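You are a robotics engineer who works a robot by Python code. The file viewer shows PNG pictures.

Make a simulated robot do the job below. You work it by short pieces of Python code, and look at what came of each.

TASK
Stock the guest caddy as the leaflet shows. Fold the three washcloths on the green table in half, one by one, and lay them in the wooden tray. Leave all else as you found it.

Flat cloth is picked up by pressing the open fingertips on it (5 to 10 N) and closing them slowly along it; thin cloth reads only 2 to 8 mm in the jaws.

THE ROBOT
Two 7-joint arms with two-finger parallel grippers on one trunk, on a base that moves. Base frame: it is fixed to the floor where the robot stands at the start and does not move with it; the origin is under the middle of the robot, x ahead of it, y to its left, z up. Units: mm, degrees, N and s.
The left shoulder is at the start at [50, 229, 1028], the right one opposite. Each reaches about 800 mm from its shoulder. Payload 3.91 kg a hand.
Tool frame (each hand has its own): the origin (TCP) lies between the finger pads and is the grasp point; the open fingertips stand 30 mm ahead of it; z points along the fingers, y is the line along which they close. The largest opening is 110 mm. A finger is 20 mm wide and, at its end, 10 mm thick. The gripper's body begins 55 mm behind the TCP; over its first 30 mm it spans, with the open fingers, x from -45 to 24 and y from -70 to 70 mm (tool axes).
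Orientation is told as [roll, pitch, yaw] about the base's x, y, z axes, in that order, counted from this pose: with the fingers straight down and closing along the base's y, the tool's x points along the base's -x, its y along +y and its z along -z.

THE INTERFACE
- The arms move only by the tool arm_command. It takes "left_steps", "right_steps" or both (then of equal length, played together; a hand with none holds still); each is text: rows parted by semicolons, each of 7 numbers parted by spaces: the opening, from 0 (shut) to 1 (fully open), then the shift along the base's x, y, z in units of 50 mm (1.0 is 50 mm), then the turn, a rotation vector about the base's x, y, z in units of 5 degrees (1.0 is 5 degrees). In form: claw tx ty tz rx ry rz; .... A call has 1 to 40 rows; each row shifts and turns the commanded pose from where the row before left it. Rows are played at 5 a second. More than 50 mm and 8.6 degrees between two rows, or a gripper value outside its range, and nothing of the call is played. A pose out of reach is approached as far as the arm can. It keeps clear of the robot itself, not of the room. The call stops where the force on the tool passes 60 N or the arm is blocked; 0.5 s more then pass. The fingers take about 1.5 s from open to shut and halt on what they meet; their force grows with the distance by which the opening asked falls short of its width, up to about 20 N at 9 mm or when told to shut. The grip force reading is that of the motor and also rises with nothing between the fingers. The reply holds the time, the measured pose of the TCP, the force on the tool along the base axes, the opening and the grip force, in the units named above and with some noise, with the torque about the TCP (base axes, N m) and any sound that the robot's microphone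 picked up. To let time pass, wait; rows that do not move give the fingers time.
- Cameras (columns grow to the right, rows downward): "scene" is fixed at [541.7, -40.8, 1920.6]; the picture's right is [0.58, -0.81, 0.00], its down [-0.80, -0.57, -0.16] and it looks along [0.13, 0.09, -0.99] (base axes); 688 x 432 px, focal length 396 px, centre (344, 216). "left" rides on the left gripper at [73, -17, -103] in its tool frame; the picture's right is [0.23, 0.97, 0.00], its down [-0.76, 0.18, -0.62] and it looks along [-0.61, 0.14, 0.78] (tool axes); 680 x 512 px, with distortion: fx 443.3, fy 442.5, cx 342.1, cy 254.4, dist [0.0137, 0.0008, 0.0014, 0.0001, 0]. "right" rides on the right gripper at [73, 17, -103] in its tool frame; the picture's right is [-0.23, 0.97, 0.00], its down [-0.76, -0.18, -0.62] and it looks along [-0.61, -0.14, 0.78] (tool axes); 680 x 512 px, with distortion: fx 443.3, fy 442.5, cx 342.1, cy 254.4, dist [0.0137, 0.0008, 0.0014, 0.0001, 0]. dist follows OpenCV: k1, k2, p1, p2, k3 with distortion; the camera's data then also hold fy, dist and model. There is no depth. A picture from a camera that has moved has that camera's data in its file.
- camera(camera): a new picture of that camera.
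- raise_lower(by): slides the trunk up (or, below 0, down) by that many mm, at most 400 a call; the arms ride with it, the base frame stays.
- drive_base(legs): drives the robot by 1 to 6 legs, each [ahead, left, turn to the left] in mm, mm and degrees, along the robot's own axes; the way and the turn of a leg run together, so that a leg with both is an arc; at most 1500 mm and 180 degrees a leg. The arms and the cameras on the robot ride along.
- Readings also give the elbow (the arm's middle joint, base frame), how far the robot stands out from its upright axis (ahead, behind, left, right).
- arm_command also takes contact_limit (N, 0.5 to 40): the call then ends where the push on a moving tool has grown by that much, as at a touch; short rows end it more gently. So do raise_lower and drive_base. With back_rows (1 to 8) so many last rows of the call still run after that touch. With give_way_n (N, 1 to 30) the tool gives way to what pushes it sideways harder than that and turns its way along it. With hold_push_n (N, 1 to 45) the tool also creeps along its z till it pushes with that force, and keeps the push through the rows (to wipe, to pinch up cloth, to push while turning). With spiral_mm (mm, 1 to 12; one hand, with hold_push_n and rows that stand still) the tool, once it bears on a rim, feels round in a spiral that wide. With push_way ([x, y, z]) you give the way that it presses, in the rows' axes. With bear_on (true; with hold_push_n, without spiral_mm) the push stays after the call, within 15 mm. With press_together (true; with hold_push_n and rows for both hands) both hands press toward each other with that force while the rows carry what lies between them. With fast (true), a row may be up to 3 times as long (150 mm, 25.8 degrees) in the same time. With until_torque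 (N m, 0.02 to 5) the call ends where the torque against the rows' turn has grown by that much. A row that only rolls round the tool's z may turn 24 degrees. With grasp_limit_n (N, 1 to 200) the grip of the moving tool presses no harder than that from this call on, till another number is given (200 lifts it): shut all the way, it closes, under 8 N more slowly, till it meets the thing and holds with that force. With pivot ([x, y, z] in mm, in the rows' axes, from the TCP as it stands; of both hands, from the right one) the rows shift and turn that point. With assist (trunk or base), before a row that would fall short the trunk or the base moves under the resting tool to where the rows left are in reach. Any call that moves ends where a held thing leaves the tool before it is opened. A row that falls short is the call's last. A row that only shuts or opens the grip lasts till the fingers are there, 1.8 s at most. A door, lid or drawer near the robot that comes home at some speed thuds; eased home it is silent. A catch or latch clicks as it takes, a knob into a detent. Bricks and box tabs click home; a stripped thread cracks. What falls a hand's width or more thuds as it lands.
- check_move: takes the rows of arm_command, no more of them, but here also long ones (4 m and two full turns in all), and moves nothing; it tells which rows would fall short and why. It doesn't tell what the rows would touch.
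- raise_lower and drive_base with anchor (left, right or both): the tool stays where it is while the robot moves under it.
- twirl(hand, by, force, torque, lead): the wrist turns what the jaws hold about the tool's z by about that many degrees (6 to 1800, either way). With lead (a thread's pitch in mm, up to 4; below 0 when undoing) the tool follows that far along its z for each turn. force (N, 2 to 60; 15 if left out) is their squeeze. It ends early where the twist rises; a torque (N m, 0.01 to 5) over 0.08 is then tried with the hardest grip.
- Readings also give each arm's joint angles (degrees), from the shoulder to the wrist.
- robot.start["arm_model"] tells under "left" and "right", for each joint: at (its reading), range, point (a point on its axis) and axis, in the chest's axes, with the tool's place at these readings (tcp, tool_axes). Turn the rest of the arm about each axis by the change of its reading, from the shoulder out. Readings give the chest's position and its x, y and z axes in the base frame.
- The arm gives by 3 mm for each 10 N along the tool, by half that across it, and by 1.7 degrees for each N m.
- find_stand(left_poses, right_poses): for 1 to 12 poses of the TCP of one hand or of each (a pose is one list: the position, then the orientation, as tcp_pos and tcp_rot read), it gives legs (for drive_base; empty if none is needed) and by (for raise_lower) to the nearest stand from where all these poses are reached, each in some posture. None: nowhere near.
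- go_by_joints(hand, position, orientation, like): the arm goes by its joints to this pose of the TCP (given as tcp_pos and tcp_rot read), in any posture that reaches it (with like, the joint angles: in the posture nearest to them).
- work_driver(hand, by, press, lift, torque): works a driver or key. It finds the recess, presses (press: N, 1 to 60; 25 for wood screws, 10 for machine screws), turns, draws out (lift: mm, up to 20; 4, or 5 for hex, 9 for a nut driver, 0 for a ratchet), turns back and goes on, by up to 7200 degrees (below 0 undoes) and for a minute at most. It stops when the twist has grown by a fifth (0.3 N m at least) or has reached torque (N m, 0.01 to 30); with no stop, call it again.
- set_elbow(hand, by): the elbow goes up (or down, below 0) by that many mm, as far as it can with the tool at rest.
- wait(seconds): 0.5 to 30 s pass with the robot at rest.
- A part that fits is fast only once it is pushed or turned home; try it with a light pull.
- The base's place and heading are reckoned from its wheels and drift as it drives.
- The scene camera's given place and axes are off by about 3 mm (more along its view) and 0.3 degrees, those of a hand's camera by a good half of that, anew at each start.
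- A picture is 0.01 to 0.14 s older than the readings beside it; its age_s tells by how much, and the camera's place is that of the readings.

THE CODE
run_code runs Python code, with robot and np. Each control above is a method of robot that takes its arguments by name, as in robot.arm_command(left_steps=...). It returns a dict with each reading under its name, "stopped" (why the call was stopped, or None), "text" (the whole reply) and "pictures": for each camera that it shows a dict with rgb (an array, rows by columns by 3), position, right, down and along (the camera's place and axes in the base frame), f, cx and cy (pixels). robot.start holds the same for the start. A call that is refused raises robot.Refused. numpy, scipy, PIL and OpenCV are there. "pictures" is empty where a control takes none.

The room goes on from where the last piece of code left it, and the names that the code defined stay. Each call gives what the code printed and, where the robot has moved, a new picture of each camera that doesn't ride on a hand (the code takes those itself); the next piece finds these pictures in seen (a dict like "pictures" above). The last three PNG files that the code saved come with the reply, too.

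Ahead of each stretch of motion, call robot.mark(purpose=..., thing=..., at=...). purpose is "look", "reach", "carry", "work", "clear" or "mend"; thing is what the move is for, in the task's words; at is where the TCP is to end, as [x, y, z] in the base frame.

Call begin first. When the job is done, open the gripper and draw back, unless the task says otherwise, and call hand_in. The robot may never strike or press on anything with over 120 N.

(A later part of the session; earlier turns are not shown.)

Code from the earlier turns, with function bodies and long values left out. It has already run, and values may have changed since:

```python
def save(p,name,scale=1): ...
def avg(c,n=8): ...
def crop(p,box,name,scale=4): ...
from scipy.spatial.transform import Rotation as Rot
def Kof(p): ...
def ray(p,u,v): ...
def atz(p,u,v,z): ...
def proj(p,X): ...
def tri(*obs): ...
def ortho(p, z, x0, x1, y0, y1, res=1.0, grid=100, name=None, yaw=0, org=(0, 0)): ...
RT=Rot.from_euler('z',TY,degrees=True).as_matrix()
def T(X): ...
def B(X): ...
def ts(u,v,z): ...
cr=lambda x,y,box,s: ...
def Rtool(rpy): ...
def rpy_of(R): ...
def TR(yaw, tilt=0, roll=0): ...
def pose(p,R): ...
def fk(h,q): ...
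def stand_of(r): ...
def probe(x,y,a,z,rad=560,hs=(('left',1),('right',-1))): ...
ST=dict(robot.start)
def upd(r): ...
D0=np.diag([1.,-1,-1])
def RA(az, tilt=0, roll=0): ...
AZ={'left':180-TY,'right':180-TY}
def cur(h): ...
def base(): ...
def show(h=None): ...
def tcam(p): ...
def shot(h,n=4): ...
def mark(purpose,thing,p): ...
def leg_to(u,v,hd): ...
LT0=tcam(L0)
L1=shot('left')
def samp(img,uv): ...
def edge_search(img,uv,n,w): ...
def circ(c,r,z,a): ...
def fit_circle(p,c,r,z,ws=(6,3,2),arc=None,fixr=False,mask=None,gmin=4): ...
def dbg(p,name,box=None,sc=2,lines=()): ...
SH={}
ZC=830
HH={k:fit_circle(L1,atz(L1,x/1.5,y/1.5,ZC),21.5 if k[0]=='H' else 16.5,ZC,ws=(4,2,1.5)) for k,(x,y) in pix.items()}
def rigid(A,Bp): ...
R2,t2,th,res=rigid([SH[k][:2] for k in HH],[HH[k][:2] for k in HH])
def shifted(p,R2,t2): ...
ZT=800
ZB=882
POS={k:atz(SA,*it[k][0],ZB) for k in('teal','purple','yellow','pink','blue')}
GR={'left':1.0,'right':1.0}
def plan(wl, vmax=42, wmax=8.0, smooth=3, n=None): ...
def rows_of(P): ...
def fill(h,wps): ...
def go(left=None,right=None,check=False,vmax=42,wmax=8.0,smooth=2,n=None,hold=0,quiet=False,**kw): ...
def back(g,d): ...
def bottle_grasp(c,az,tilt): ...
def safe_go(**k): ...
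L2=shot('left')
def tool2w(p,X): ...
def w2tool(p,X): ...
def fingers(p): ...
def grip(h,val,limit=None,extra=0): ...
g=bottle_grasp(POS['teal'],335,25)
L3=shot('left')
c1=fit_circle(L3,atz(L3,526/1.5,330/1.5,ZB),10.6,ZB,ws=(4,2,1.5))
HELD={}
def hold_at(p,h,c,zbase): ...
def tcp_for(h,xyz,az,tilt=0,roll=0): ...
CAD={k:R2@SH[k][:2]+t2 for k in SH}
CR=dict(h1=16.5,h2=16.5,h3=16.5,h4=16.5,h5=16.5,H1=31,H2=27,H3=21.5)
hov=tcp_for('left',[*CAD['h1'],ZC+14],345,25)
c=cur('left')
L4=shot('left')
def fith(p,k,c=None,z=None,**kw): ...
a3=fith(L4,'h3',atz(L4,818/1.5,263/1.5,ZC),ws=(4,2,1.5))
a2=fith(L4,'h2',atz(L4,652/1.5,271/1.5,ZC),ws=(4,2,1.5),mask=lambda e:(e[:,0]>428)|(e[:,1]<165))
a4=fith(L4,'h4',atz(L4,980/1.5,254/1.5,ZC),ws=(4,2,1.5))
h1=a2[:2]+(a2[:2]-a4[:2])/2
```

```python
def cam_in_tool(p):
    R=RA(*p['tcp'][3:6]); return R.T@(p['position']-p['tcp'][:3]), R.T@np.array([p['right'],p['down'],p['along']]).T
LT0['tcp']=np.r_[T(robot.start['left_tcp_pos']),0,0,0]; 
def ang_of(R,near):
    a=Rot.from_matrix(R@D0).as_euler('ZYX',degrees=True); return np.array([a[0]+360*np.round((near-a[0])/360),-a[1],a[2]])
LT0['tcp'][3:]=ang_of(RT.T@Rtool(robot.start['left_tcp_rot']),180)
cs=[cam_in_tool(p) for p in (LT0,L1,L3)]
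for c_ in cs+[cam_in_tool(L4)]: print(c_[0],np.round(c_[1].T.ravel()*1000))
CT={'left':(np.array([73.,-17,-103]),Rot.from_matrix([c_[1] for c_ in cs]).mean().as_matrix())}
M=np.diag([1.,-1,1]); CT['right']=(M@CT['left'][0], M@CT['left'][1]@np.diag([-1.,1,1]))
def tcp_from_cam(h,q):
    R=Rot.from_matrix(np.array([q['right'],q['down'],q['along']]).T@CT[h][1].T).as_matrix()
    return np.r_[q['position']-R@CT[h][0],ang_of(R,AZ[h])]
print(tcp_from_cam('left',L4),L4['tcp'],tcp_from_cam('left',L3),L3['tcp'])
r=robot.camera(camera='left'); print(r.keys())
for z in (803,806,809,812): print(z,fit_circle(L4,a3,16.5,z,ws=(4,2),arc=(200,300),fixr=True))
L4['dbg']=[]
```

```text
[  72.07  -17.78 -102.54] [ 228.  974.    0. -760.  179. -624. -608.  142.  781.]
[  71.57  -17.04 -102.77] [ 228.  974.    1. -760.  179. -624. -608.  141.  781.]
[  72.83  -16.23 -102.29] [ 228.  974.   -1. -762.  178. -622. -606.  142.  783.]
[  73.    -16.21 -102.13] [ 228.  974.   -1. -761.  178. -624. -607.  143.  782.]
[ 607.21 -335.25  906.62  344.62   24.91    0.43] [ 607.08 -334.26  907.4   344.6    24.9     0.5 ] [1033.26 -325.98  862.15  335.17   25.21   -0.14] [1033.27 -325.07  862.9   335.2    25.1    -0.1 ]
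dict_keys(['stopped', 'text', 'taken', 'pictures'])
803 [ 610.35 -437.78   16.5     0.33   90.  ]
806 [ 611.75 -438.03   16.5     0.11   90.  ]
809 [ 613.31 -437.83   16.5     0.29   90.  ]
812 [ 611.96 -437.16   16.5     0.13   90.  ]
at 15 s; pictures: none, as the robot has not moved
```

```python
A=[];b=[]
for p in (LT0,L1,L2,L3,L4):
    A.append(np.hstack([RA(*p['tcp'][3:6]),np.diag([-1.,-1,0])[:,:2]])); b.append(p['position']-p['tcp'][:3])
x=np.linalg.lstsq(np.vstack(A),np.hstack(b),rcond=None)[0]; print(x,(np.vstack(A)@x-np.hstack(b)))
CT['left']=(x[:3],CT['left'][1]); CT['right']=(M@x[:3],CT['right'][1])
BIAS={'left':np.r_[x[3:],0],'right':np.zeros(3)}
def cur(h):
    return np.r_[T(ST[h+'_tcp_pos'])-BIAS[h],ang_of(RT.T@Rtool(ST[h+'_tcp_rot']),AZ[h])]
def shot(h,n=4):
    q=tcam(avg(h,n))
    if h!='scene':
        q['tcp']=tcp_from_cam(h,q); q['w']=ST[h+'_gripper_width']
        ST[h+'_tcp_pos']=B(q['tcp'][:3]+BIAS[h]); ST[h+'_tcp_rot']=rpy_of(RT@RA(*q['tcp'][3:6]))
    return q
for p in (L3,L4): p['tcp']=tcp_from_cam('left',p)
hold_at(L3,'left',c1,ZT); GA=L3['tcp'][3:].copy()
L4b=shot('left',1); print(cur('left'),L4['tcp'])
CAD['h1']=h1; CAD['h2']=a2[:2]; CAD['h3']=a3[:2]; CAD['h4']=a4[:2]
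t1=tcp_for('left',[*h1,ZC+5],344.6,GA[1],GA[2]); print(t1)
safe_go(left=[t1],vmax=10,smooth=1)
L5=shot('left',1); print('base',tool2w(L5,HELD['left']['base']),h1)
```

```text
[  72.42  -16.91 -102.52   -0.24    0.82] [ 0.23  0.12 -0.02 -0.2  -0.08 -0.25  0.11 -0.08  0.13  0.1  -0.    0.04
 -0.24  0.04  0.12]
{'base': array([-20.55,  -1.49,  59.77]), 'axis': array([ 0.43,  0.  , -0.9 ])}
[ 607.55 -335.25  907.3   344.62   24.91    0.43] [ 607.55 -335.25  907.3   344.62   24.91    0.43]
[ 606.41 -332.02  897.83  344.6    25.21   -0.14]
left [ 606.63 -331.68  897.9   344.8    25.1     0.  ] w 29.4 gf 9.3 F [-0.15  0.17 -0.5 ] q [105.2, 38.9, -96.0, 131.4, -98.8, 100.1, 126.1] elb [ 752.81 -110.47 1091.8 ]
base [ 248.98 -137.93  -50.8 ] chest z 1027.6 t 16.3 stopped None
  > left joints allow a turn about the tool's z of: [300.0, -50.0]
base [[ 613.45 -332.13  835.09]] [ 613.38 -332.54]
at 16 s; pictures: scene
```

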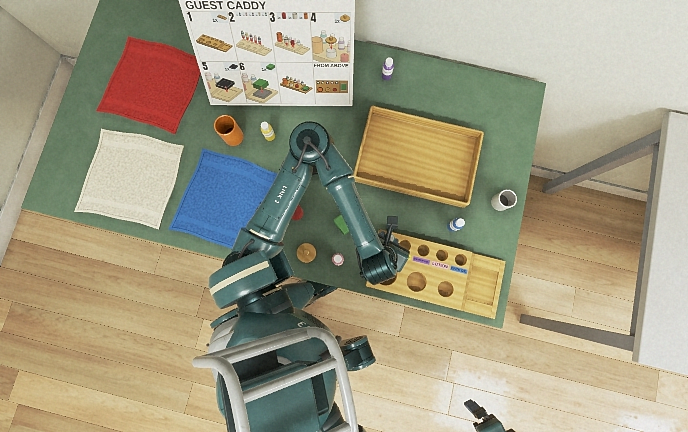

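```python
def lower(h,d,limit=3,dxy=(0,0),step=5,**kw):
    c=cur(h); t=c.copy(); t[:3]+=[dxy[0],dxy[1],-d]
    r=go(**{h:[t]},vmax=step,smooth=0.01,contact_limit=limit,**kw)
    if h in HELD:
        c=cur(h); print('held base',c[:3]+RA(*c[3:])@HELD[h]['base'])
    return r
lower('left',32,3,dxy=(0,-0.3))
L5=shot('left'); save(L5,'a.png',1.5)
```

```text
left [ 606.61 -331.99  869.3   344.8    25.1     0.  ] w 29.4 gf 9.2 F [-0.3   0.33  0.4 ] q [102.5, 38.5, -99.6, 131.9, -103.5, 97.7, 127.8] elb [ 754.07 -115.39 1080.  ]
base [ 248.98 -137.93  -50.8 ] chest z 1027.9 t 18.4 stopped stopped in row 7 (left hand): the force on the tool changed by as much as was asked; the commanded pose now lies on the row's line, as far along as the tool got
  > left joints allow a turn about the tool's z of: [300.0, -50.0]
  > stopped in row 7 (left hand): the force on the tool changed by as much as was asked; the commanded pose now lies on the row's line, as far along as the tool got
held base [ 613.51 -332.33  806.46]
at 18 s; pictures: scene, a.png
```

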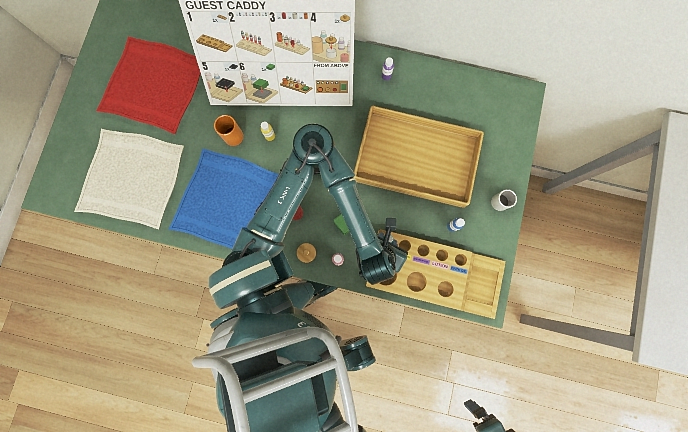

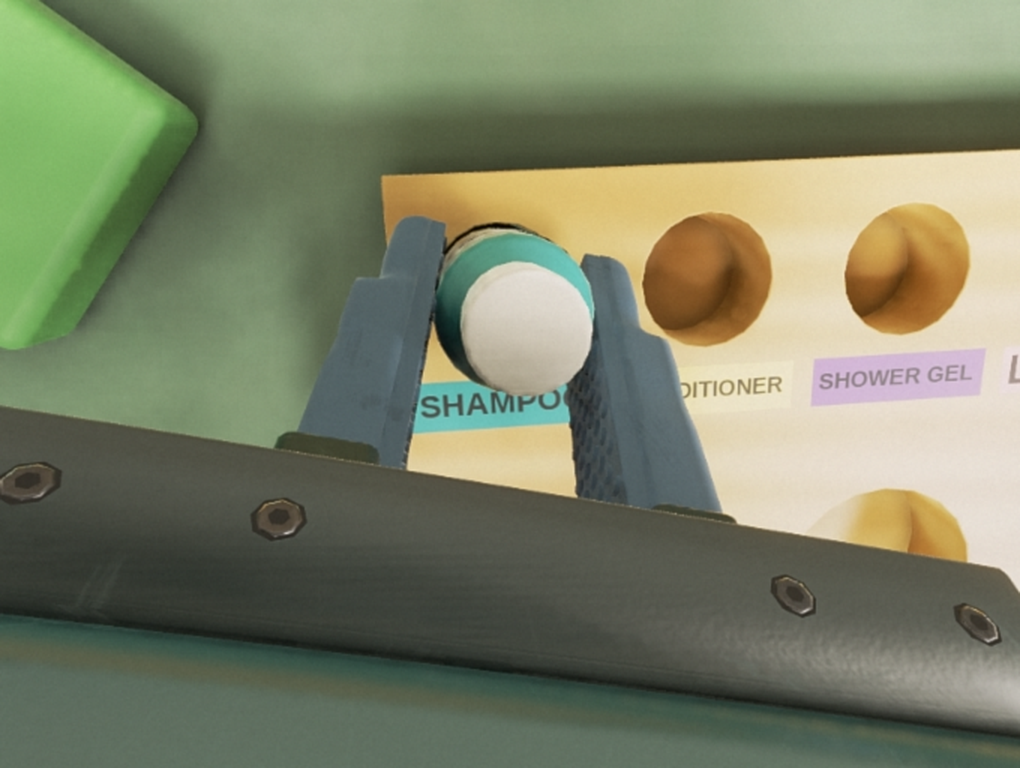

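```python
FOFF={'left':np.array([0,-1.5,0]),'right':np.zeros(3)}
def bottle_grasp(c,az,tilt,h='left'):
    off=15*np.tan(np.radians(tilt))
    g=np.array([c[0]-off*np.cos(np.radians(az)),c[1]-off*np.sin(np.radians(az)),ZT+63,az,tilt,0])
    g[:3]-=RA(az,tilt)@FOFF[h]; return g
c3=fit_circle(L2,atz(L2,180/1.5,78/1.5,ZT),15.2,ZT,ws=(5,3,2),arc=(170,320),fixr=True); print('purple',c3); L2['dbg']=[]
POS['purple']=np.r_[c3[:2],ZB] if np.linalg.norm(c3[:2]-[1105.4,-228.6])<4 else np.array([1105.4,-228.6,ZB])
g=bottle_grasp(POS['purple'],370,33); pre=back(g,72); print(g,pre)
c=cur('left')
mark('clear','teal shampoo bottle',[c[0],c[1],c[2]+70])
grip('left',0.45); HELD.pop('left')
w=[[c[0]-8,c[1],c[2]+75,None,None,0,0.45],[900,-300,965,360,30,0,0.5],[*pre,0.52]]
go(left=w+[g],check=True)
mark('reach','purple shower gel bottle',g)
safe_go(left=w)
L6=shot('left'); save(L6,'a.png',1.5)
```

```text
purple [1102.69 -232.04   15.2     0.32   90.  ]
[1096.07 -231.77  863.    370.     33.      0.  ] [1057.45 -238.58  923.38  370.     33.      0.  ]
left [ 606.26 -330.99  869.6   344.9    25.      0.  ] w 49.4 gf 0.1 F [-0.41  0.06  0.  ] q [102.5, 38.6, -99.6, 132.1, -103.5, 97.8, 128.0] elb [ 754.33 -114.2  1080.1 ]
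base [ 248.98 -137.93  -50.8 ] chest z 1027.9 t 19.0 stopped None
17 rows every row is in reach
left [1057.07 -239.25  922.9   369.9    33.3     0.1 ] w 55.4 gf 0.0 F [-0.15  0.17 -0.1 ] q [103.5, 56.1, -103.1, 61.2, -113.2, 78.5, 67.7] elb [ 766.92  -21.34 1068.1 ]
base [ 248.98 -137.93  -50.8 ] chest z 1028.3 t 23.1 stopped None
  > left joints allow a turn about the tool's z of: [240.0, -100.0]
at 23 s; pictures: scene, a.png
```

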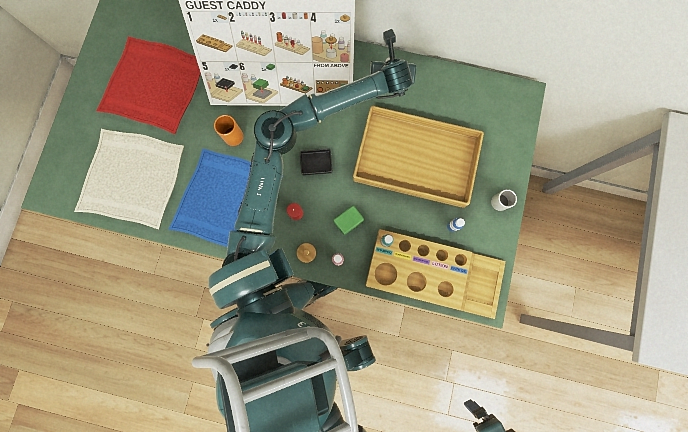

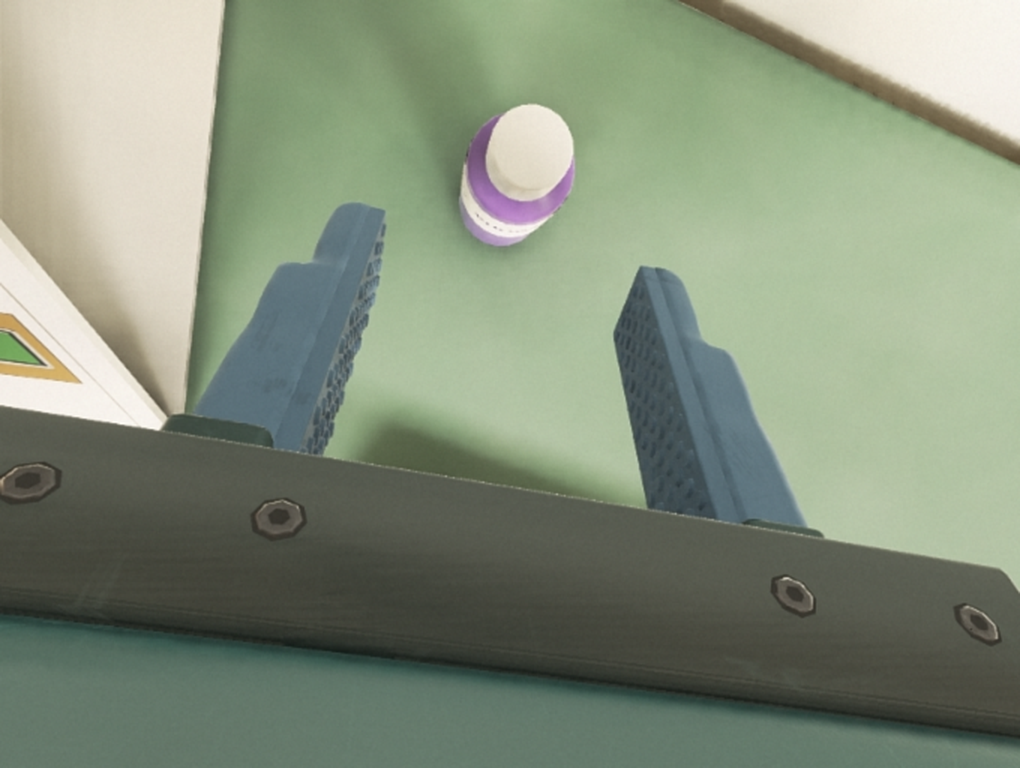

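```python
c1=fit_circle(L6,atz(L6,531/1.5,147/1.5,ZB),10.6,ZB,ws=(4,2,1.5),arc=(-100,100)); print(c1)
c2=fit_circle(L6,c1,15.2,ZT,ws=(4,2,1.5),arc=(120,250),fixr=True); print(c2)
print('stand',atz(L6,185/1.5,420/1.5,ZT),atz(L6,225/1.5,0,ZT))
dbg(L6,'b.png',(280,50,420,190),5)
assert np.linalg.norm(c1[:2]-c2[:2])<2.5
POS['purple']=np.r_[(c1[:2]+c2[:2])/2,ZB]
g=bottle_grasp(POS['purple'],370,33)
mark('reach','purple shower gel bottle',g)
safe_go(left=[[*back(g,35),0.47],[*g,0.42]],vmax=25)
grip('left',0,10)
L7=shot('left'); save(L7,'a.png',1.5)
```

```text
[1105.01 -231.28   10.37    0.01   90.  ]
[1105.11 -232.26   15.2     0.07   90.  ]
stand [ 991.31 -154.56  800.  ] [1132.55 -121.75  800.  ]
left [1096.03 -235.01  862.4   369.9    32.7     0.  ] w 46.6 gf 0.0 F [-0.37  0.15  0.  ] q [94.5, 50.7, -102.2, 45.3, -110.2, 68.2, 61.4] elb [ 768.69  -54.35 1041.1 ]
base [ 248.98 -137.93  -50.8 ] chest z 1028.3 t 24.5 stopped None
  > left joints allow a turn about the tool's z of: [230.0, -110.0]
left [1095.96 -235.2   863.2   369.9    32.7     0.  ] w 29.4 gf 9.7 F [ 0.15  0.37 -0.1 ] q [94.6, 50.7, -102.2, 45.3, -110.2, 68.3, 61.4] elb [ 768.69  -54.35 1041.1 ]
base [ 248.98 -137.93  -50.8 ] chest z 1028.3 t 25.7 stopped None
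at 26 s; pictures: scene, b.png, a.png
```

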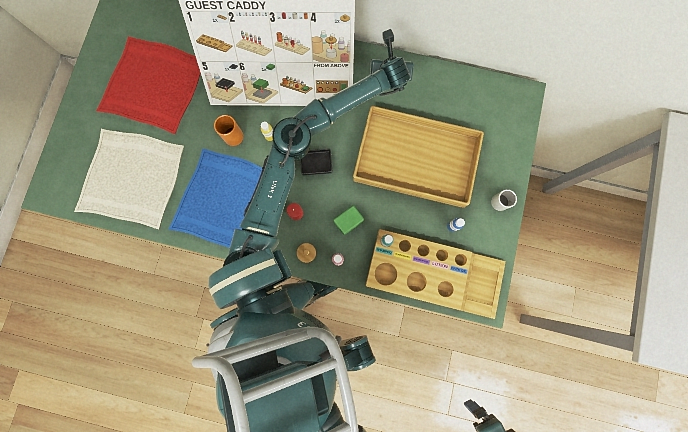

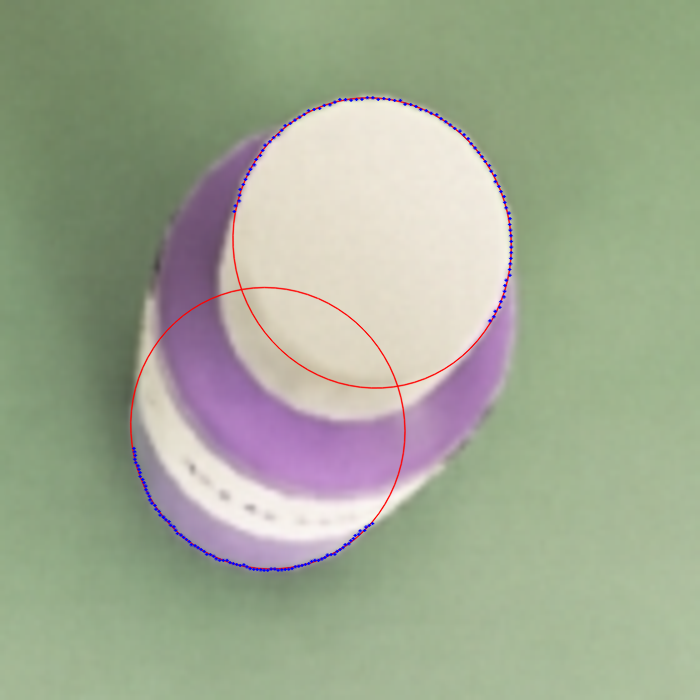

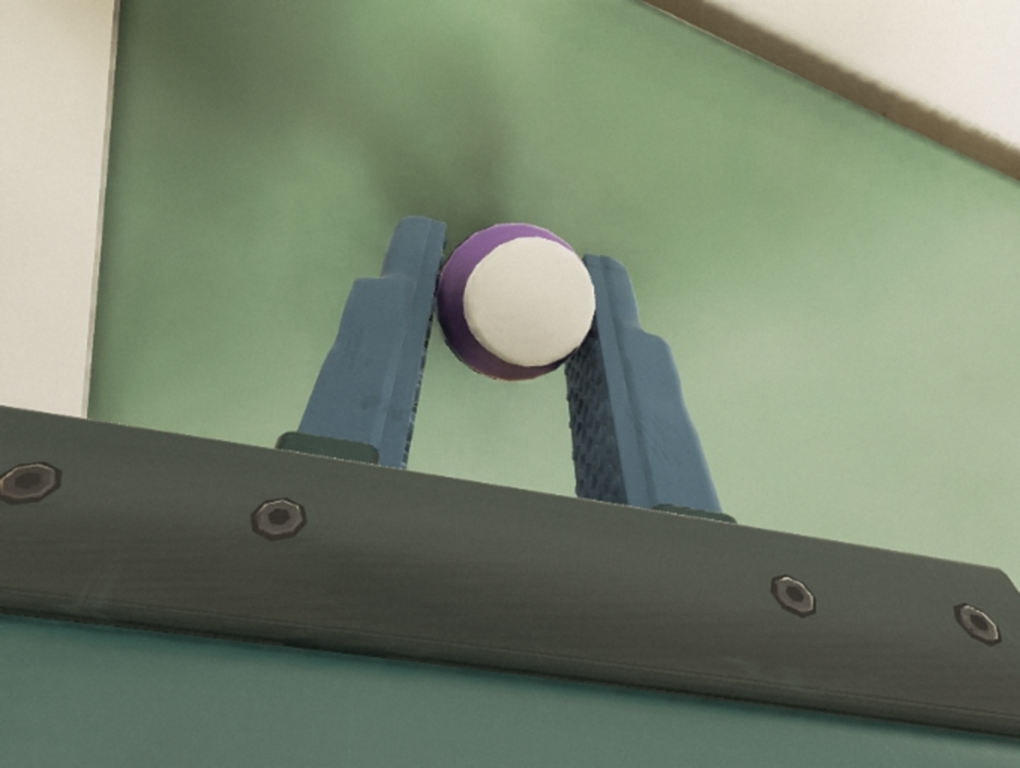

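```python
c1=fit_circle(L7,atz(L7,530/1.5,302/1.5,ZB),10.6,ZB,ws=(4,2,1.5)); print(c1); L7['dbg']=[]
hold_at(L7,'left',c1,ZT); GA=L7['tcp'][3:].copy()
hov=tcp_for('left',[*CAD['h3'],ZC+12],340,GA[1],GA[2]); print(hov)
c=cur('left')
mark('carry','purple shower gel bottle',tcp_for('left',[*CAD['h3'],806],340,GA[1]))
safe_go(left=[[c[0]-25,c[1]-15,c[2]+90],[hov[0]+45,hov[1]+10,c[2]+100,340],[*hov]],hold=1)
L8=shot('left'); 
f={k:fith(L8,k,ws=(6,3,2,1.5),mask=lambda e:((e[:,0]>428)|(e[:,0]<232))|(e[:,1]<140)) for k in('h2','h4','h5')}; print(f)
print('base',tool2w(L8,HELD['left']['base']))
dbg(L8,'a.png',None,1.8)
```

```text
[1104.64 -232.38   10.5     0.12   90.  ]
{'base': array([-26.59,  -1.42,  58.3 ]), 'axis': array([ 0.54,  0.  , -0.84])}
[ 602.98 -435.92  905.42  340.     32.75   -0.09]
left [ 602.23 -435.57  905.2   340.1    33.     -0.1 ] w 29.4 gf 9.5 F [-0.17  0.39 -0.6 ] q [104.7, 22.9, -98.5, 113.0, -107.3, 98.7, 119.1] elb [ 717.72 -190.13 1101.1 ]
base [ 248.98 -137.93  -50.8 ] chest z 1028.6 t 29.5 stopped None
  > left joints allow a turn about the tool's z of: [290.0, -60.0]
{'h2': array([ 612.8 , -384.86,   16.46,    0.09,   63.  ]), 'h4': array([ 611.36, -489.34,   16.67,    0.09,   48.  ]), 'h5': array([ 610.69, -542.11,   16.58,    0.09,   90.  ])}
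base [[ 611.43 -437.59  841.75]]
at 30 s; pictures: scene, a.png
```

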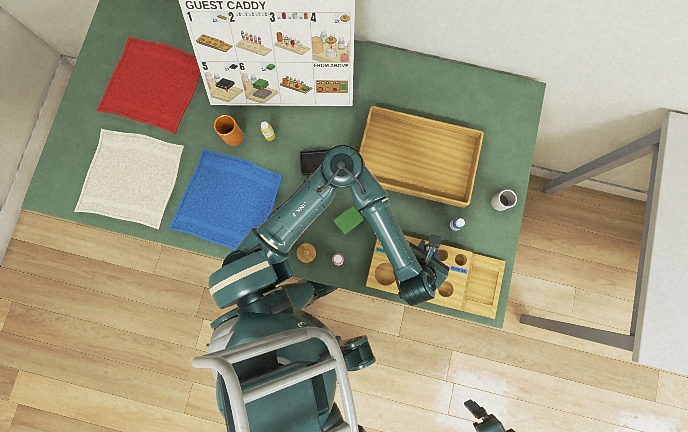

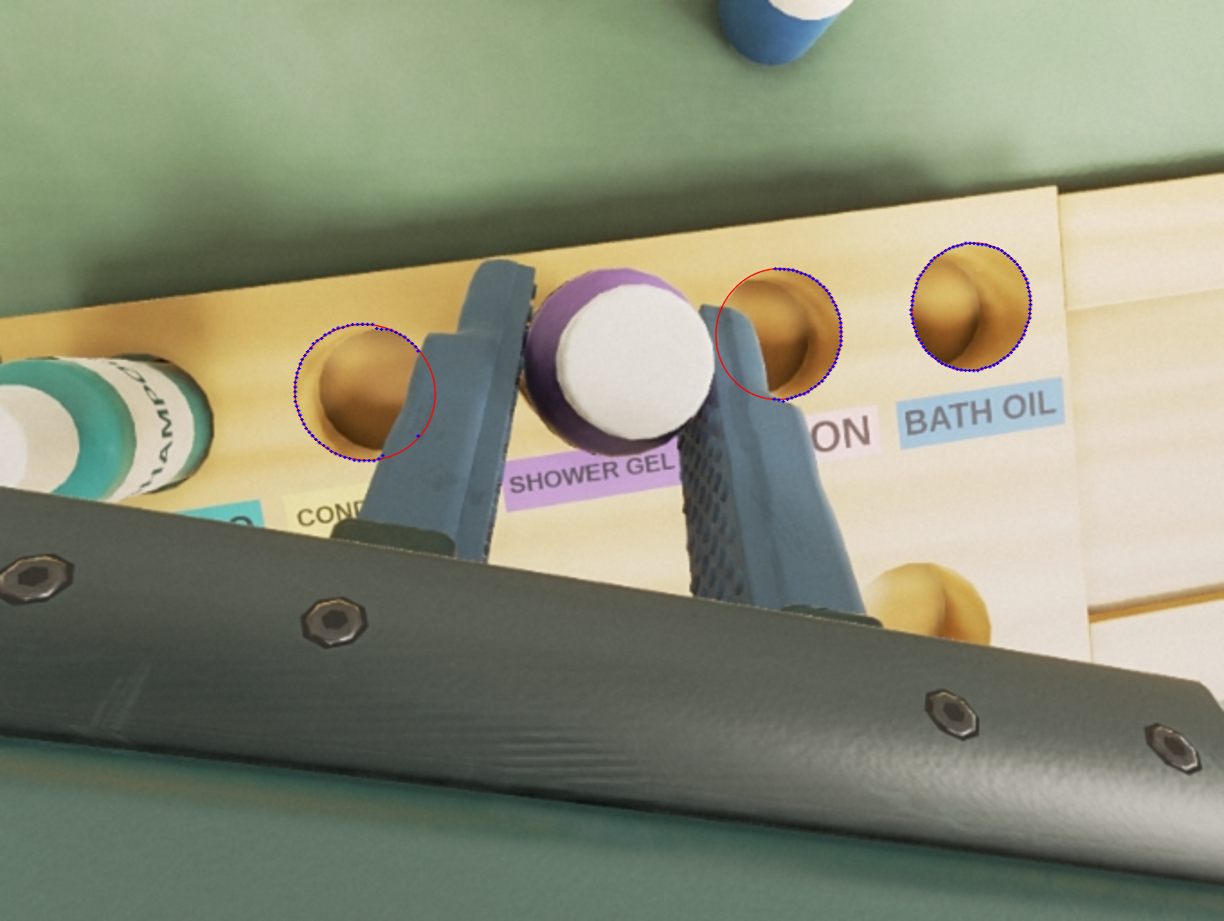

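```python
def insert(h,xy,ztop,zbot,limit=3,step=5,ang=None):
    c=cur(h); a=c[3:] if ang is None else ang
    w=[tcp_for(h,[*xy,ztop+4],*a),tcp_for(h,[*xy,zbot-3],*a)]
    r=go(**{h:w},vmax=step,smooth=0.01,contact_limit=limit,quiet=True)
    c=cur(h); b=c[:3]+RA(*c[3:])@HELD[h]['base']; print('held base',b,'F',T(ST[h+'_ft_force']),'w',ST[h+'_gripper_width'])
    return b
CAD['h3']=(f['h2'][:2]+f['h4'][:2])/2
for k in f: CAD[k]=f[k][:2]
b=insert('left',CAD['h3'],ZC,806)
assert b[2]<808.5
c=cur('left')
mark('clear','purple shower gel bottle',[c[0],c[1],c[2]+70])
grip('left',0.43); HELD.pop('left')
POS['blue']=np.array([702.5,-508.5,ZB])
g=bottle_grasp(POS['blue'],320,0); pre=back(g,72)
w=[[c[0]-5,c[1],c[2]+72,None,None,0,0.43],[*pre,0.52]]
mark('reach','blue bath oil bottle',g)
safe_go(left=w,hold=1)
L9=shot('left'); 
c1=fit_circle(L9,POS['blue'],10.5,ZB,ws=(8,4,2,1.5),arc=(30,230)); c2=fit_circle(L9,c1,15.2,ZT,ws=(4,2,1.5),arc=(250,390),fixr=True); print(c1,c2)
dbg(L9,'a.png',None,1.8)
```

```text
> left joints allow a turn about the tool's z of: [300.0, -60.0]
  > stopped in row 8 (left hand): the force on the tool changed by as much as was asked; the commanded pose now lies on the row's line, as far along as the tool got
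held base [ 613.4  -437.3   807.42] F [-0.43  0.28  0.  ] w 29.2
left [ 604.13 -435.15  870.8   340.2    32.9    -0.2 ] w 47.2 gf 0.0 F [-0.07  0.35 -0.1 ] q [101.9, 22.7, -101.9, 113.4, -111.0, 96.1, 121.2] elb [ 719.67 -193.07 1084.  ]
base [ 248.98 -137.93  -50.8 ] chest z 1027.8 t 32.3 stopped None
left [ 700.73 -509.76  934.7   319.9    -0.1    -0.1 ] w 57.1 gf 0.1 F [-0.19  0.07 -0.1 ] q [99.9, 18.9, -88.7, 62.6, -83.5, 98.2, 55.1] elb [ 708.12 -211.17 1079.9 ]
base [ 248.98 -137.93  -50.8 ] chest z 1027.8 t 34.7 stopped None
  > left joints allow a turn about the tool's z of: [220.0, -120.0]
[ 699.79 -508.23   10.5     0.09   90.  ] [ 699.76 -508.97   15.2     0.12   90.  ]
at 35 s; pictures: scene, a.png
```

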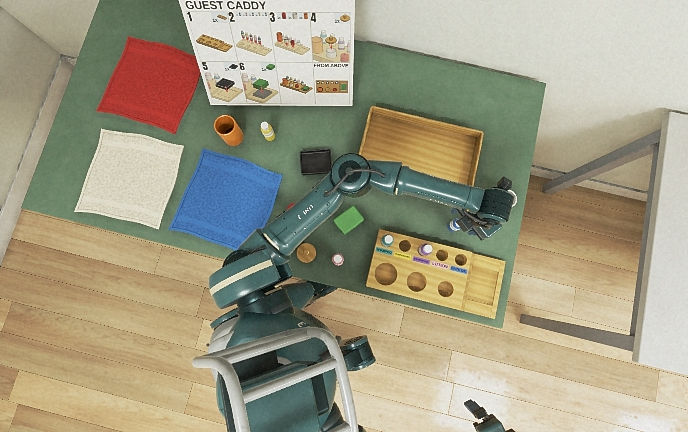

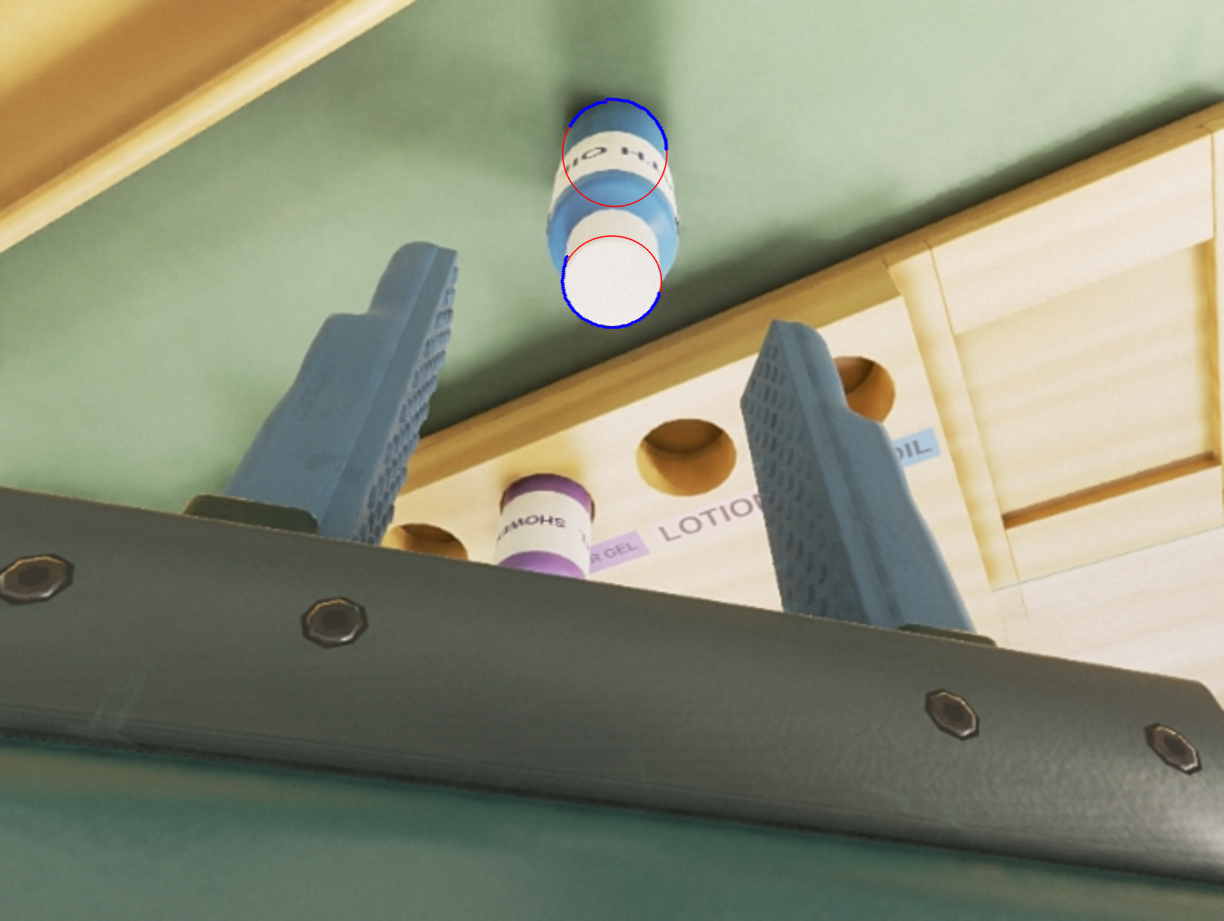

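```python
TG={}
def start_of(h):
    c=cur(h)
    if h in TG:
        d=c-TG[h]; ok=np.r_[np.abs(d[:3])<2.5,np.abs(d[3:])<1.2]
        c=np.where(ok,TG[h]+0.4*d,c)
    return c
def fill(h,wps):
    W=[np.r_[start_of(h),GR[h]]]
    for w in wps:
        w=list(w)+[None]*(7-len(w)); W.append(np.array([W[-1][i] if x is None else x for i,x in enumerate(w)],float))
    return np.array(W)
def go(left=None,right=None,check=False,vmax=42,wmax=8.0,smooth=2,n=None,hold=0,quiet=False,**kw):
    hs=[(h,w) for h,w in(('left',left),('right',right)) if w is not None]
    P=plan(np.hstack([fill(h,w) for h,w in hs]),vmax,wmax,smooth,n)
    if hold: P=np.vstack([P]+[P[-1:]]*hold)
    a={h+'_steps':'; '.join(rows_of(P[:,7*i:7*i+7])) for i,(h,w) in enumerate(hs)}
    if check:
        c=robot.check_move(**a); print(len(P)-1,'rows',c['text']); return c
    r=upd(robot.arm_command(**a,**kw))
    for i,(h,w) in enumerate(hs):
        GR[h]=P[-1,7*i+6]; AZ[h]=P[-1,7*i+3]; TG[h]=P[-1,7*i:7*i+6].copy()
        if r['stopped']: TG[h][2]=cur(h)[2]
    if not quiet:
        for h,w in hs: show(h)
    for l in r['text'].split('\n'):
        if (':' not in l or l.split(':')[0] not in robot.start) and 'joints allow' not in l: print('  >',l)
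    return r
def fit_bottle(p,c,ws=(8,4,2,1.5),base=True):
    a=np.degrees(np.arctan2(*(p['position'][:2]-np.array(c[:2]))[::-1]))
    c1=fit_circle(p,c,10.5,ZB,ws=ws,arc=(a+80,a+280))
    c2=fit_circle(p,c1,15.2,ZT,ws=(4,2,1.5),arc=(a-65,a+65),fixr=True) if base else c1
    print('cap',c1,'foot',c2); return c1,c2
POS['blue']=np.r_[(c1[:2]+c2[:2])/2,ZB]; TG['left']=pre.copy()
g=bottle_grasp(POS['blue'],320,0)
safe_go(left=[[*back(g,35),0.47],[*g,0.42]],vmax=25)
grip('left',0,10)
L10=shot('left'); c1,c2=fit_bottle(L10,POS['blue'],ws=(4,2,1.5)); dbg(L10,'b.png',(220,80,480,340),3)
hold_at(L10,'left',c2,ZT); GA=L10['tcp'][3:].copy()
assert np.linalg.norm(c1[:2]-c2[:2])<2
hov=tcp_for('left',[*CAD['h5'],ZC+12],320,GA[1],GA[2]); c=cur('left')
mark('carry','blue bath oil bottle',tcp_for('left',[*CAD['h5'],806],320))
safe_go(left=[[c[0],c[1],c[2]+55],[hov[0]+8,hov[1],c[2]+58],[*hov]],vmax=30,hold=1)
L11=shot('left'); save(L11,'a.png',1.5); print('base',tool2w(L11,HELD['left']['base']))
```

```text
left [ 698.3  -509.65  863.    319.9    -0.1    -0.1 ] w 47.2 gf 0.0 F [0.06 0.41 0.  ] q [93.4, 20.2, -91.1, 66.3, -87.0, 91.3, 56.9] elb [ 714.75 -208.33 1045.  ]
base [ 248.98 -137.93  -50.8 ] chest z 1027.8 t 36.1 stopped None
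left [ 698.43 -509.59  862.8   319.9    -0.1    -0.1 ] w 29.4 gf 9.2 F [-0.17  0.39  0.4 ] q [93.4, 20.2, -91.1, 66.3, -87.0, 91.3, 56.9] elb [ 715.73 -208.83 1044.9 ]
base [ 248.98 -137.93  -50.8 ] chest z 1027.8 t 37.5 stopped None
cap [ 698.28 -508.19   10.57    0.08   90.  ] foot [ 699.29 -509.37   15.2     0.07   90.  ]
{'base': array([ 0.1 , -0.8 , 62.62]), 'axis': array([ 0.,  0., -1.])}
left [ 608.96 -542.09  904.5   319.9    -0.1    -0.  ] w 29.4 gf 9.5 F [ 0.07  0.19 -0.6 ] q [97.1, 9.9, -89.0, 65.9, -84.4, 95.0, 67.1] elb [ 678.91 -250.   1066.9 ]
base [ 248.98 -137.93  -50.8 ] chest z 1027.8 t 39.5 stopped None
base [[ 609.9  -541.89  841.82]]
at 40 s; pictures: scene, b.png, a.png
```

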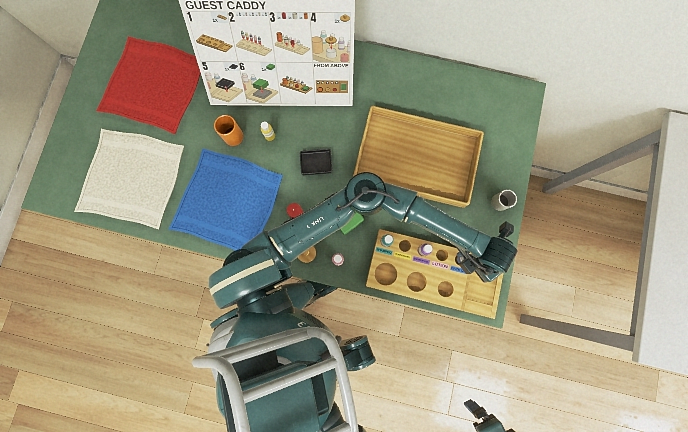

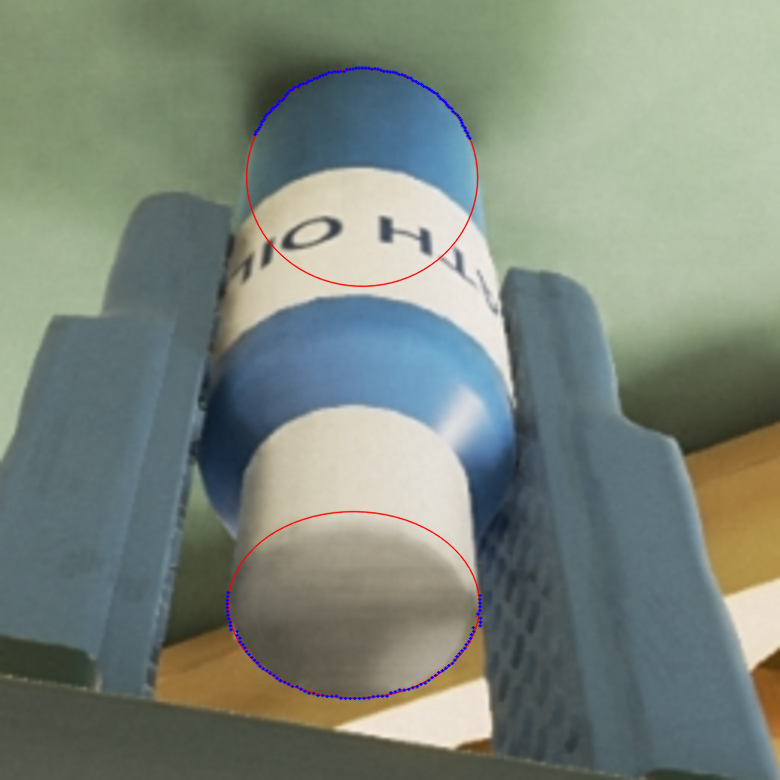

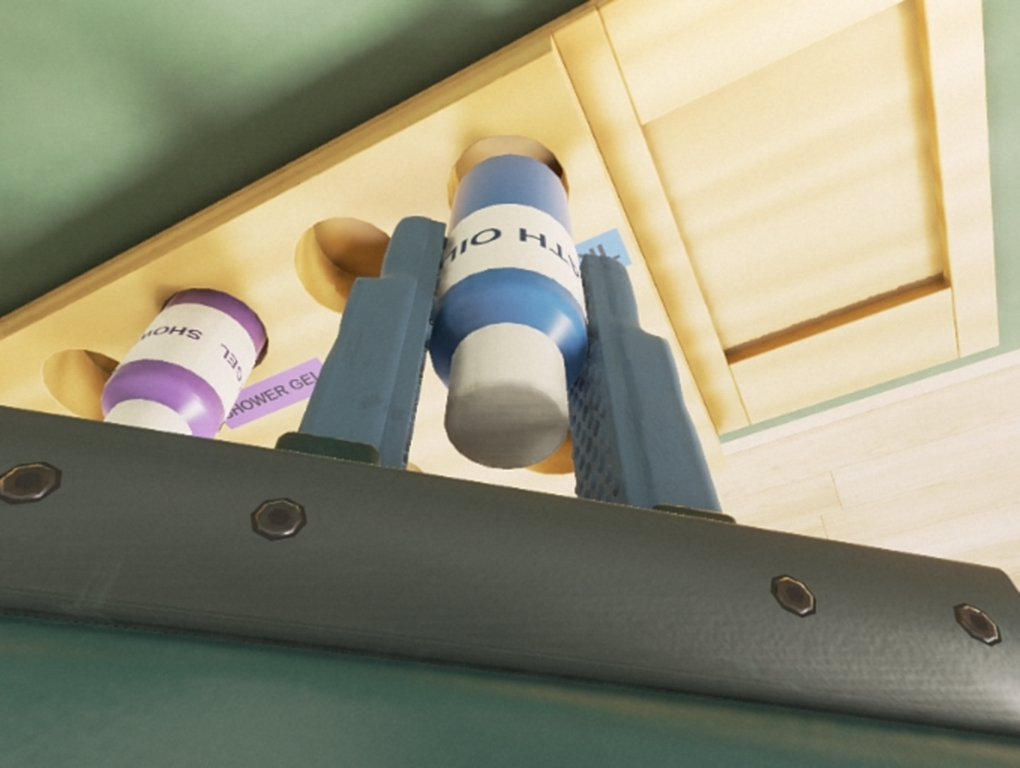

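```python
def near_az(p,c): return np.degrees(np.arctan2(*(p['position'][:2]-np.array(c[:2]))[::-1]))
def hover_fit(p,h,k,r_item,half=70,ws=(4,2,1.5)):
    b=tool2w(p,HELD[h]['base'])[0]; a=near_az(p,b)
    f=fit_circle(p,b,r_item,b[2],ws=(2,1.5),arc=(a-60,a+60),fixr=True)
    o=fit_circle(p,CAD[k],CR[k],ZC,ws=ws,arc=(a-half,a+half),fixr=True)
    print('foot',b,f,'hole',o,'was',CAD[k]); return f,o,b
f,o,b=hover_fit(L11,'left','h5',15.2)
dbg(L11,'a.png',(260,60,420,220),5)
```

```text
foot [ 609.9  -541.89  841.82] [ 609.93 -541.86   15.2     0.01   90.  ] hole [ 610.07 -541.02   16.5     0.1    90.  ] was [ 610.69 -542.11]
at 40 s; pictures: a.png
```

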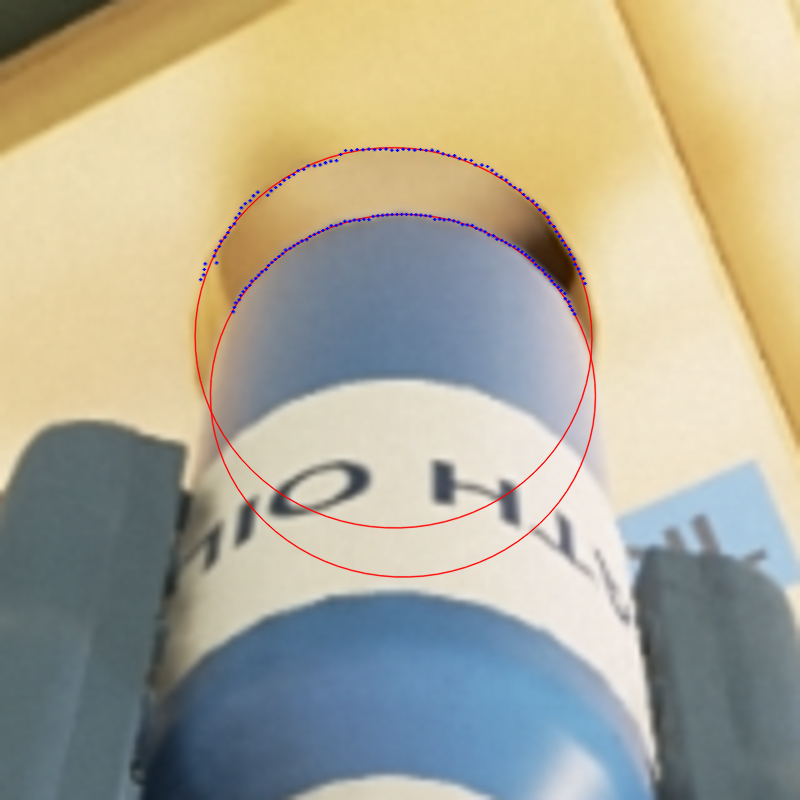

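```python
CAD['h5']=np.array([610.2,-541.2])
b=insert('left',CAD['h5'],ZC,806)
assert b[2]<808.5
c=cur('left')
mark('clear','blue bath oil bottle',[c[0],c[1],c[2]+80])
grip('left',0.43); HELD.pop('left')
POS['yellow']=np.array([839.5,67,ZB])
g=bottle_grasp(POS['yellow'],290,0); pre=back(g,75)
w=[[c[0],c[1],c[2]+90,None,None,0,0.43],[pre[0]-20,pre[1]-50,965,292,0,0,0.52],[*pre,0.52]]
mark('reach','yellow conditioner bottle',g)
safe_go(left=w,hold=1)
L12=shot('left'); c1,c2=fit_bottle(L12,POS['yellow'])
dbg(L12,'a.png',None,1.8)
```

```text
> stopped in row 8 (left hand): the force on the tool changed by as much as was asked; the commanded pose now lies on the row's line, as far along as the tool got
held base [ 610.68 -540.78  807.78] F [0.17 0.15 0.2 ] w 29.4
left [ 610.11 -541.36  870.4   319.9    -0.1    -0.1 ] w 47.2 gf 0.2 F [ 0.   0.  -0.1] q [94.1, 10.6, -90.5, 67.3, -86.3, 91.8, 67.6] elb [ 682.12 -249.24 1050.  ]
base [ 248.98 -137.93  -50.8 ] chest z 1027.8 t 42.4 stopped None
left [837.79  67.74 938.2  290.1   -0.2    0.  ] w 56.3 gf 0.0 F [-0.04 -0.09  0.2 ] q [78.6, 117.6, -65.5, 104.6, -81.2, 102.6, -29.9] elb [ 601.5   240.95 1059.8 ]
base [ 248.98 -137.93  -50.8 ] chest z 1026.9 t 46.8 stopped None
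cap [841.91  61.67  10.32   0.06  90.  ] foot [841.98  60.97  15.2    0.02  90.  ]
at 47 s; pictures: scene, a.png
```

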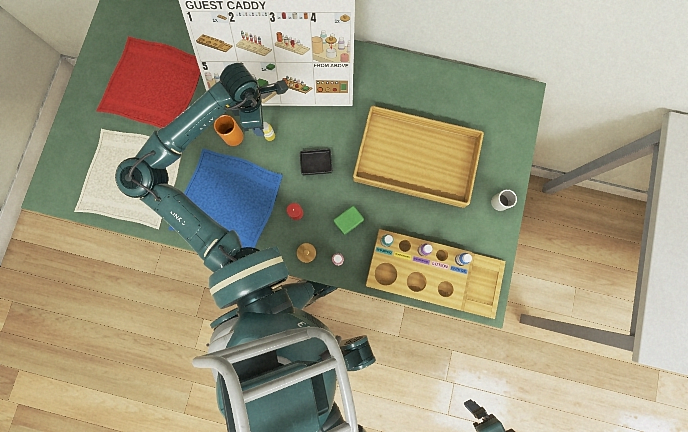

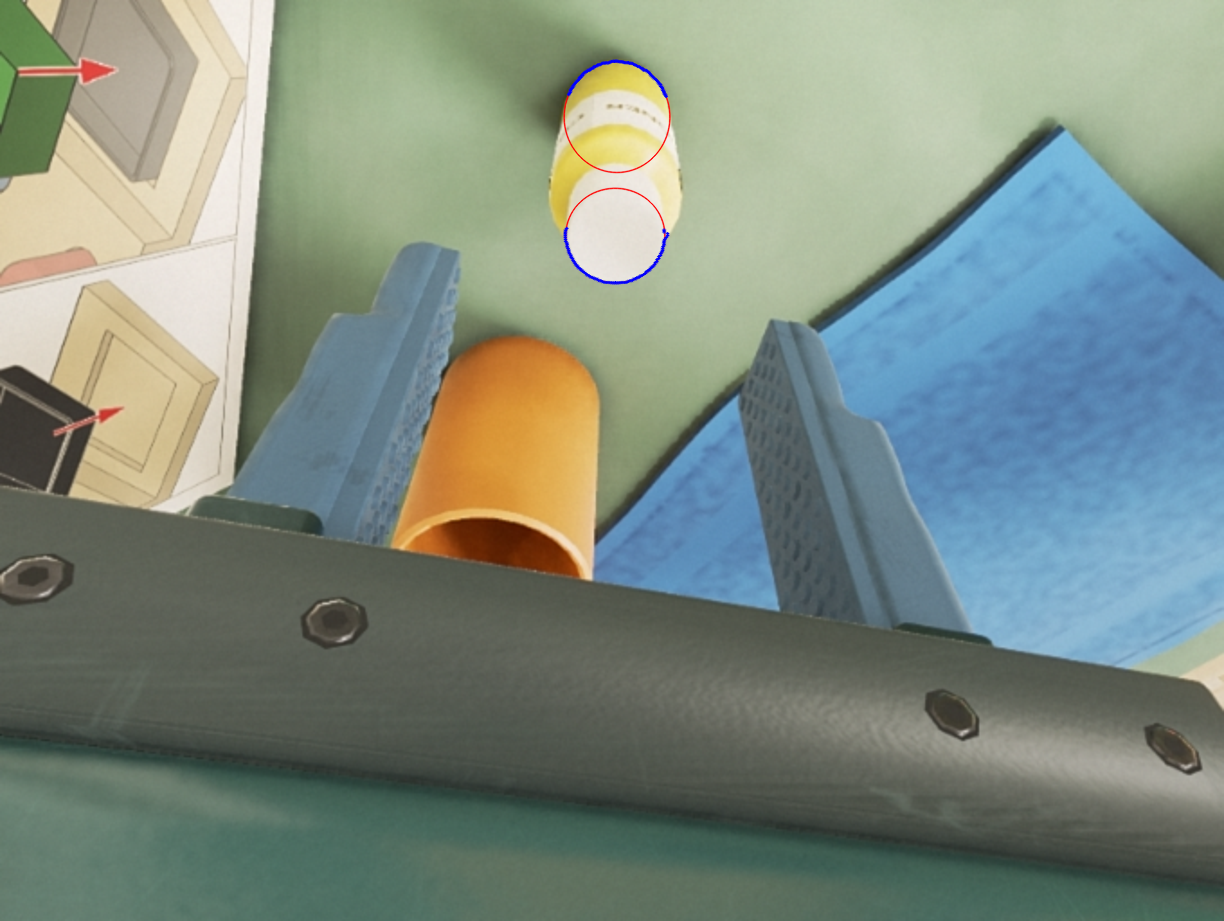

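```python
POS['yellow']=np.r_[(c1[:2]+c2[:2])/2,ZB]
tb=fit_circle(L12,atz(L12,520/1.8,400/1.8,ZT),29,ZT,ws=(8,4,2),arc=(220,330)); print('tumbler foot',tb)
for z in (890,900,910): print(z,atz(L12,490/1.8,510/1.8,z))
L12['dbg']=[]
g=bottle_grasp(POS['yellow'],290,0)
safe_go(left=[[*back(g,40),0.48],[*g,0.42]],vmax=25)
grip('left',0,10)
L13=shot('left'); c1,c2=fit_bottle(L13,POS['yellow'],ws=(4,2,1.5)); dbg(L13,'b.png',None,1.5)
assert np.linalg.norm(c1[:2]-c2[:2])<2.2
hold_at(L13,'left',c2,ZT); GA=L13['tcp'][3:].copy()
hov=tcp_for('left',[*CAD['h2'],ZC+12],270,GA[1],GA[2]); c=cur('left')
mark('carry','yellow conditioner bottle',tcp_for('left',[*CAD['h2'],806],270))
safe_go(left=[[c[0]-10,c[1]-20,c[2]+100],[hov[0]+50,hov[1]+40,c[2]+115,270],[hov[0],hov[1],c[2]+105],[*hov]],vmax=[42,42,35,28],hold=1)
L14=shot('left'); f,o,b=hover_fit(L14,'left','h2',15.2); dbg(L14,'a.png',(180,40,520,340),3)
```

```text
tumbler foot [816.42 164.19  28.93   0.02  90.  ]
890 [830.18 137.47 890.  ]
900 [833.4  128.66 900.  ]
910 [836.63 119.86 910.  ]
left [840.28  61.04 862.2  290.1   -0.    -0.1 ] w 47.2 gf 0.0 F [-0.19  0.07  0.  ] q [76.5, 118.3, -78.3, 107.3, -83.9, 87.9, -29.5] elb [ 599.6  241.6 1061. ]
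base [ 248.98 -137.93  -50.8 ] chest z 1026.9 t 48.3 stopped None
left [840.32  61.13 862.3  290.1   -0.    -0.1 ] w 29.4 gf 10.1 F [-0.04 -0.09  0.  ] q [76.5, 118.3, -78.3, 107.3, -83.9, 87.9, -29.5] elb [ 599.6  241.6 1061. ]
base [ 248.98 -137.93  -50.8 ] chest z 1026.9 t 49.5 stopped None
cap [841.38  62.26  10.46   0.07  90.  ] foot [841.75  61.11  15.2    0.08  90.  ]
{'base': array([ 0.02, -1.16, 62.32]), 'axis': array([ 0.,  0., -1.])}
left [ 611.57 -385.03  903.6   270.2    -0.      0.  ] w 29.4 gf 9.3 F [ 0.2   0.24 -0.5 ] q [98.4, 37.8, -87.9, 108.8, -81.4, 94.7, 32.6] elb [ 754.85 -120.98 1065.8 ]
base [ 248.98 -137.93  -50.8 ] chest z 1027.9 t 53.7 stopped None
foot [ 612.76 -385.5   841.27] [ 612.72 -385.58   15.2     0.02   90.  ] hole [ 614.2  -384.82   16.5     0.09   90.  ] was [ 612.8  -384.86]
at 54 s; pictures: scene, b.png, a.png
```

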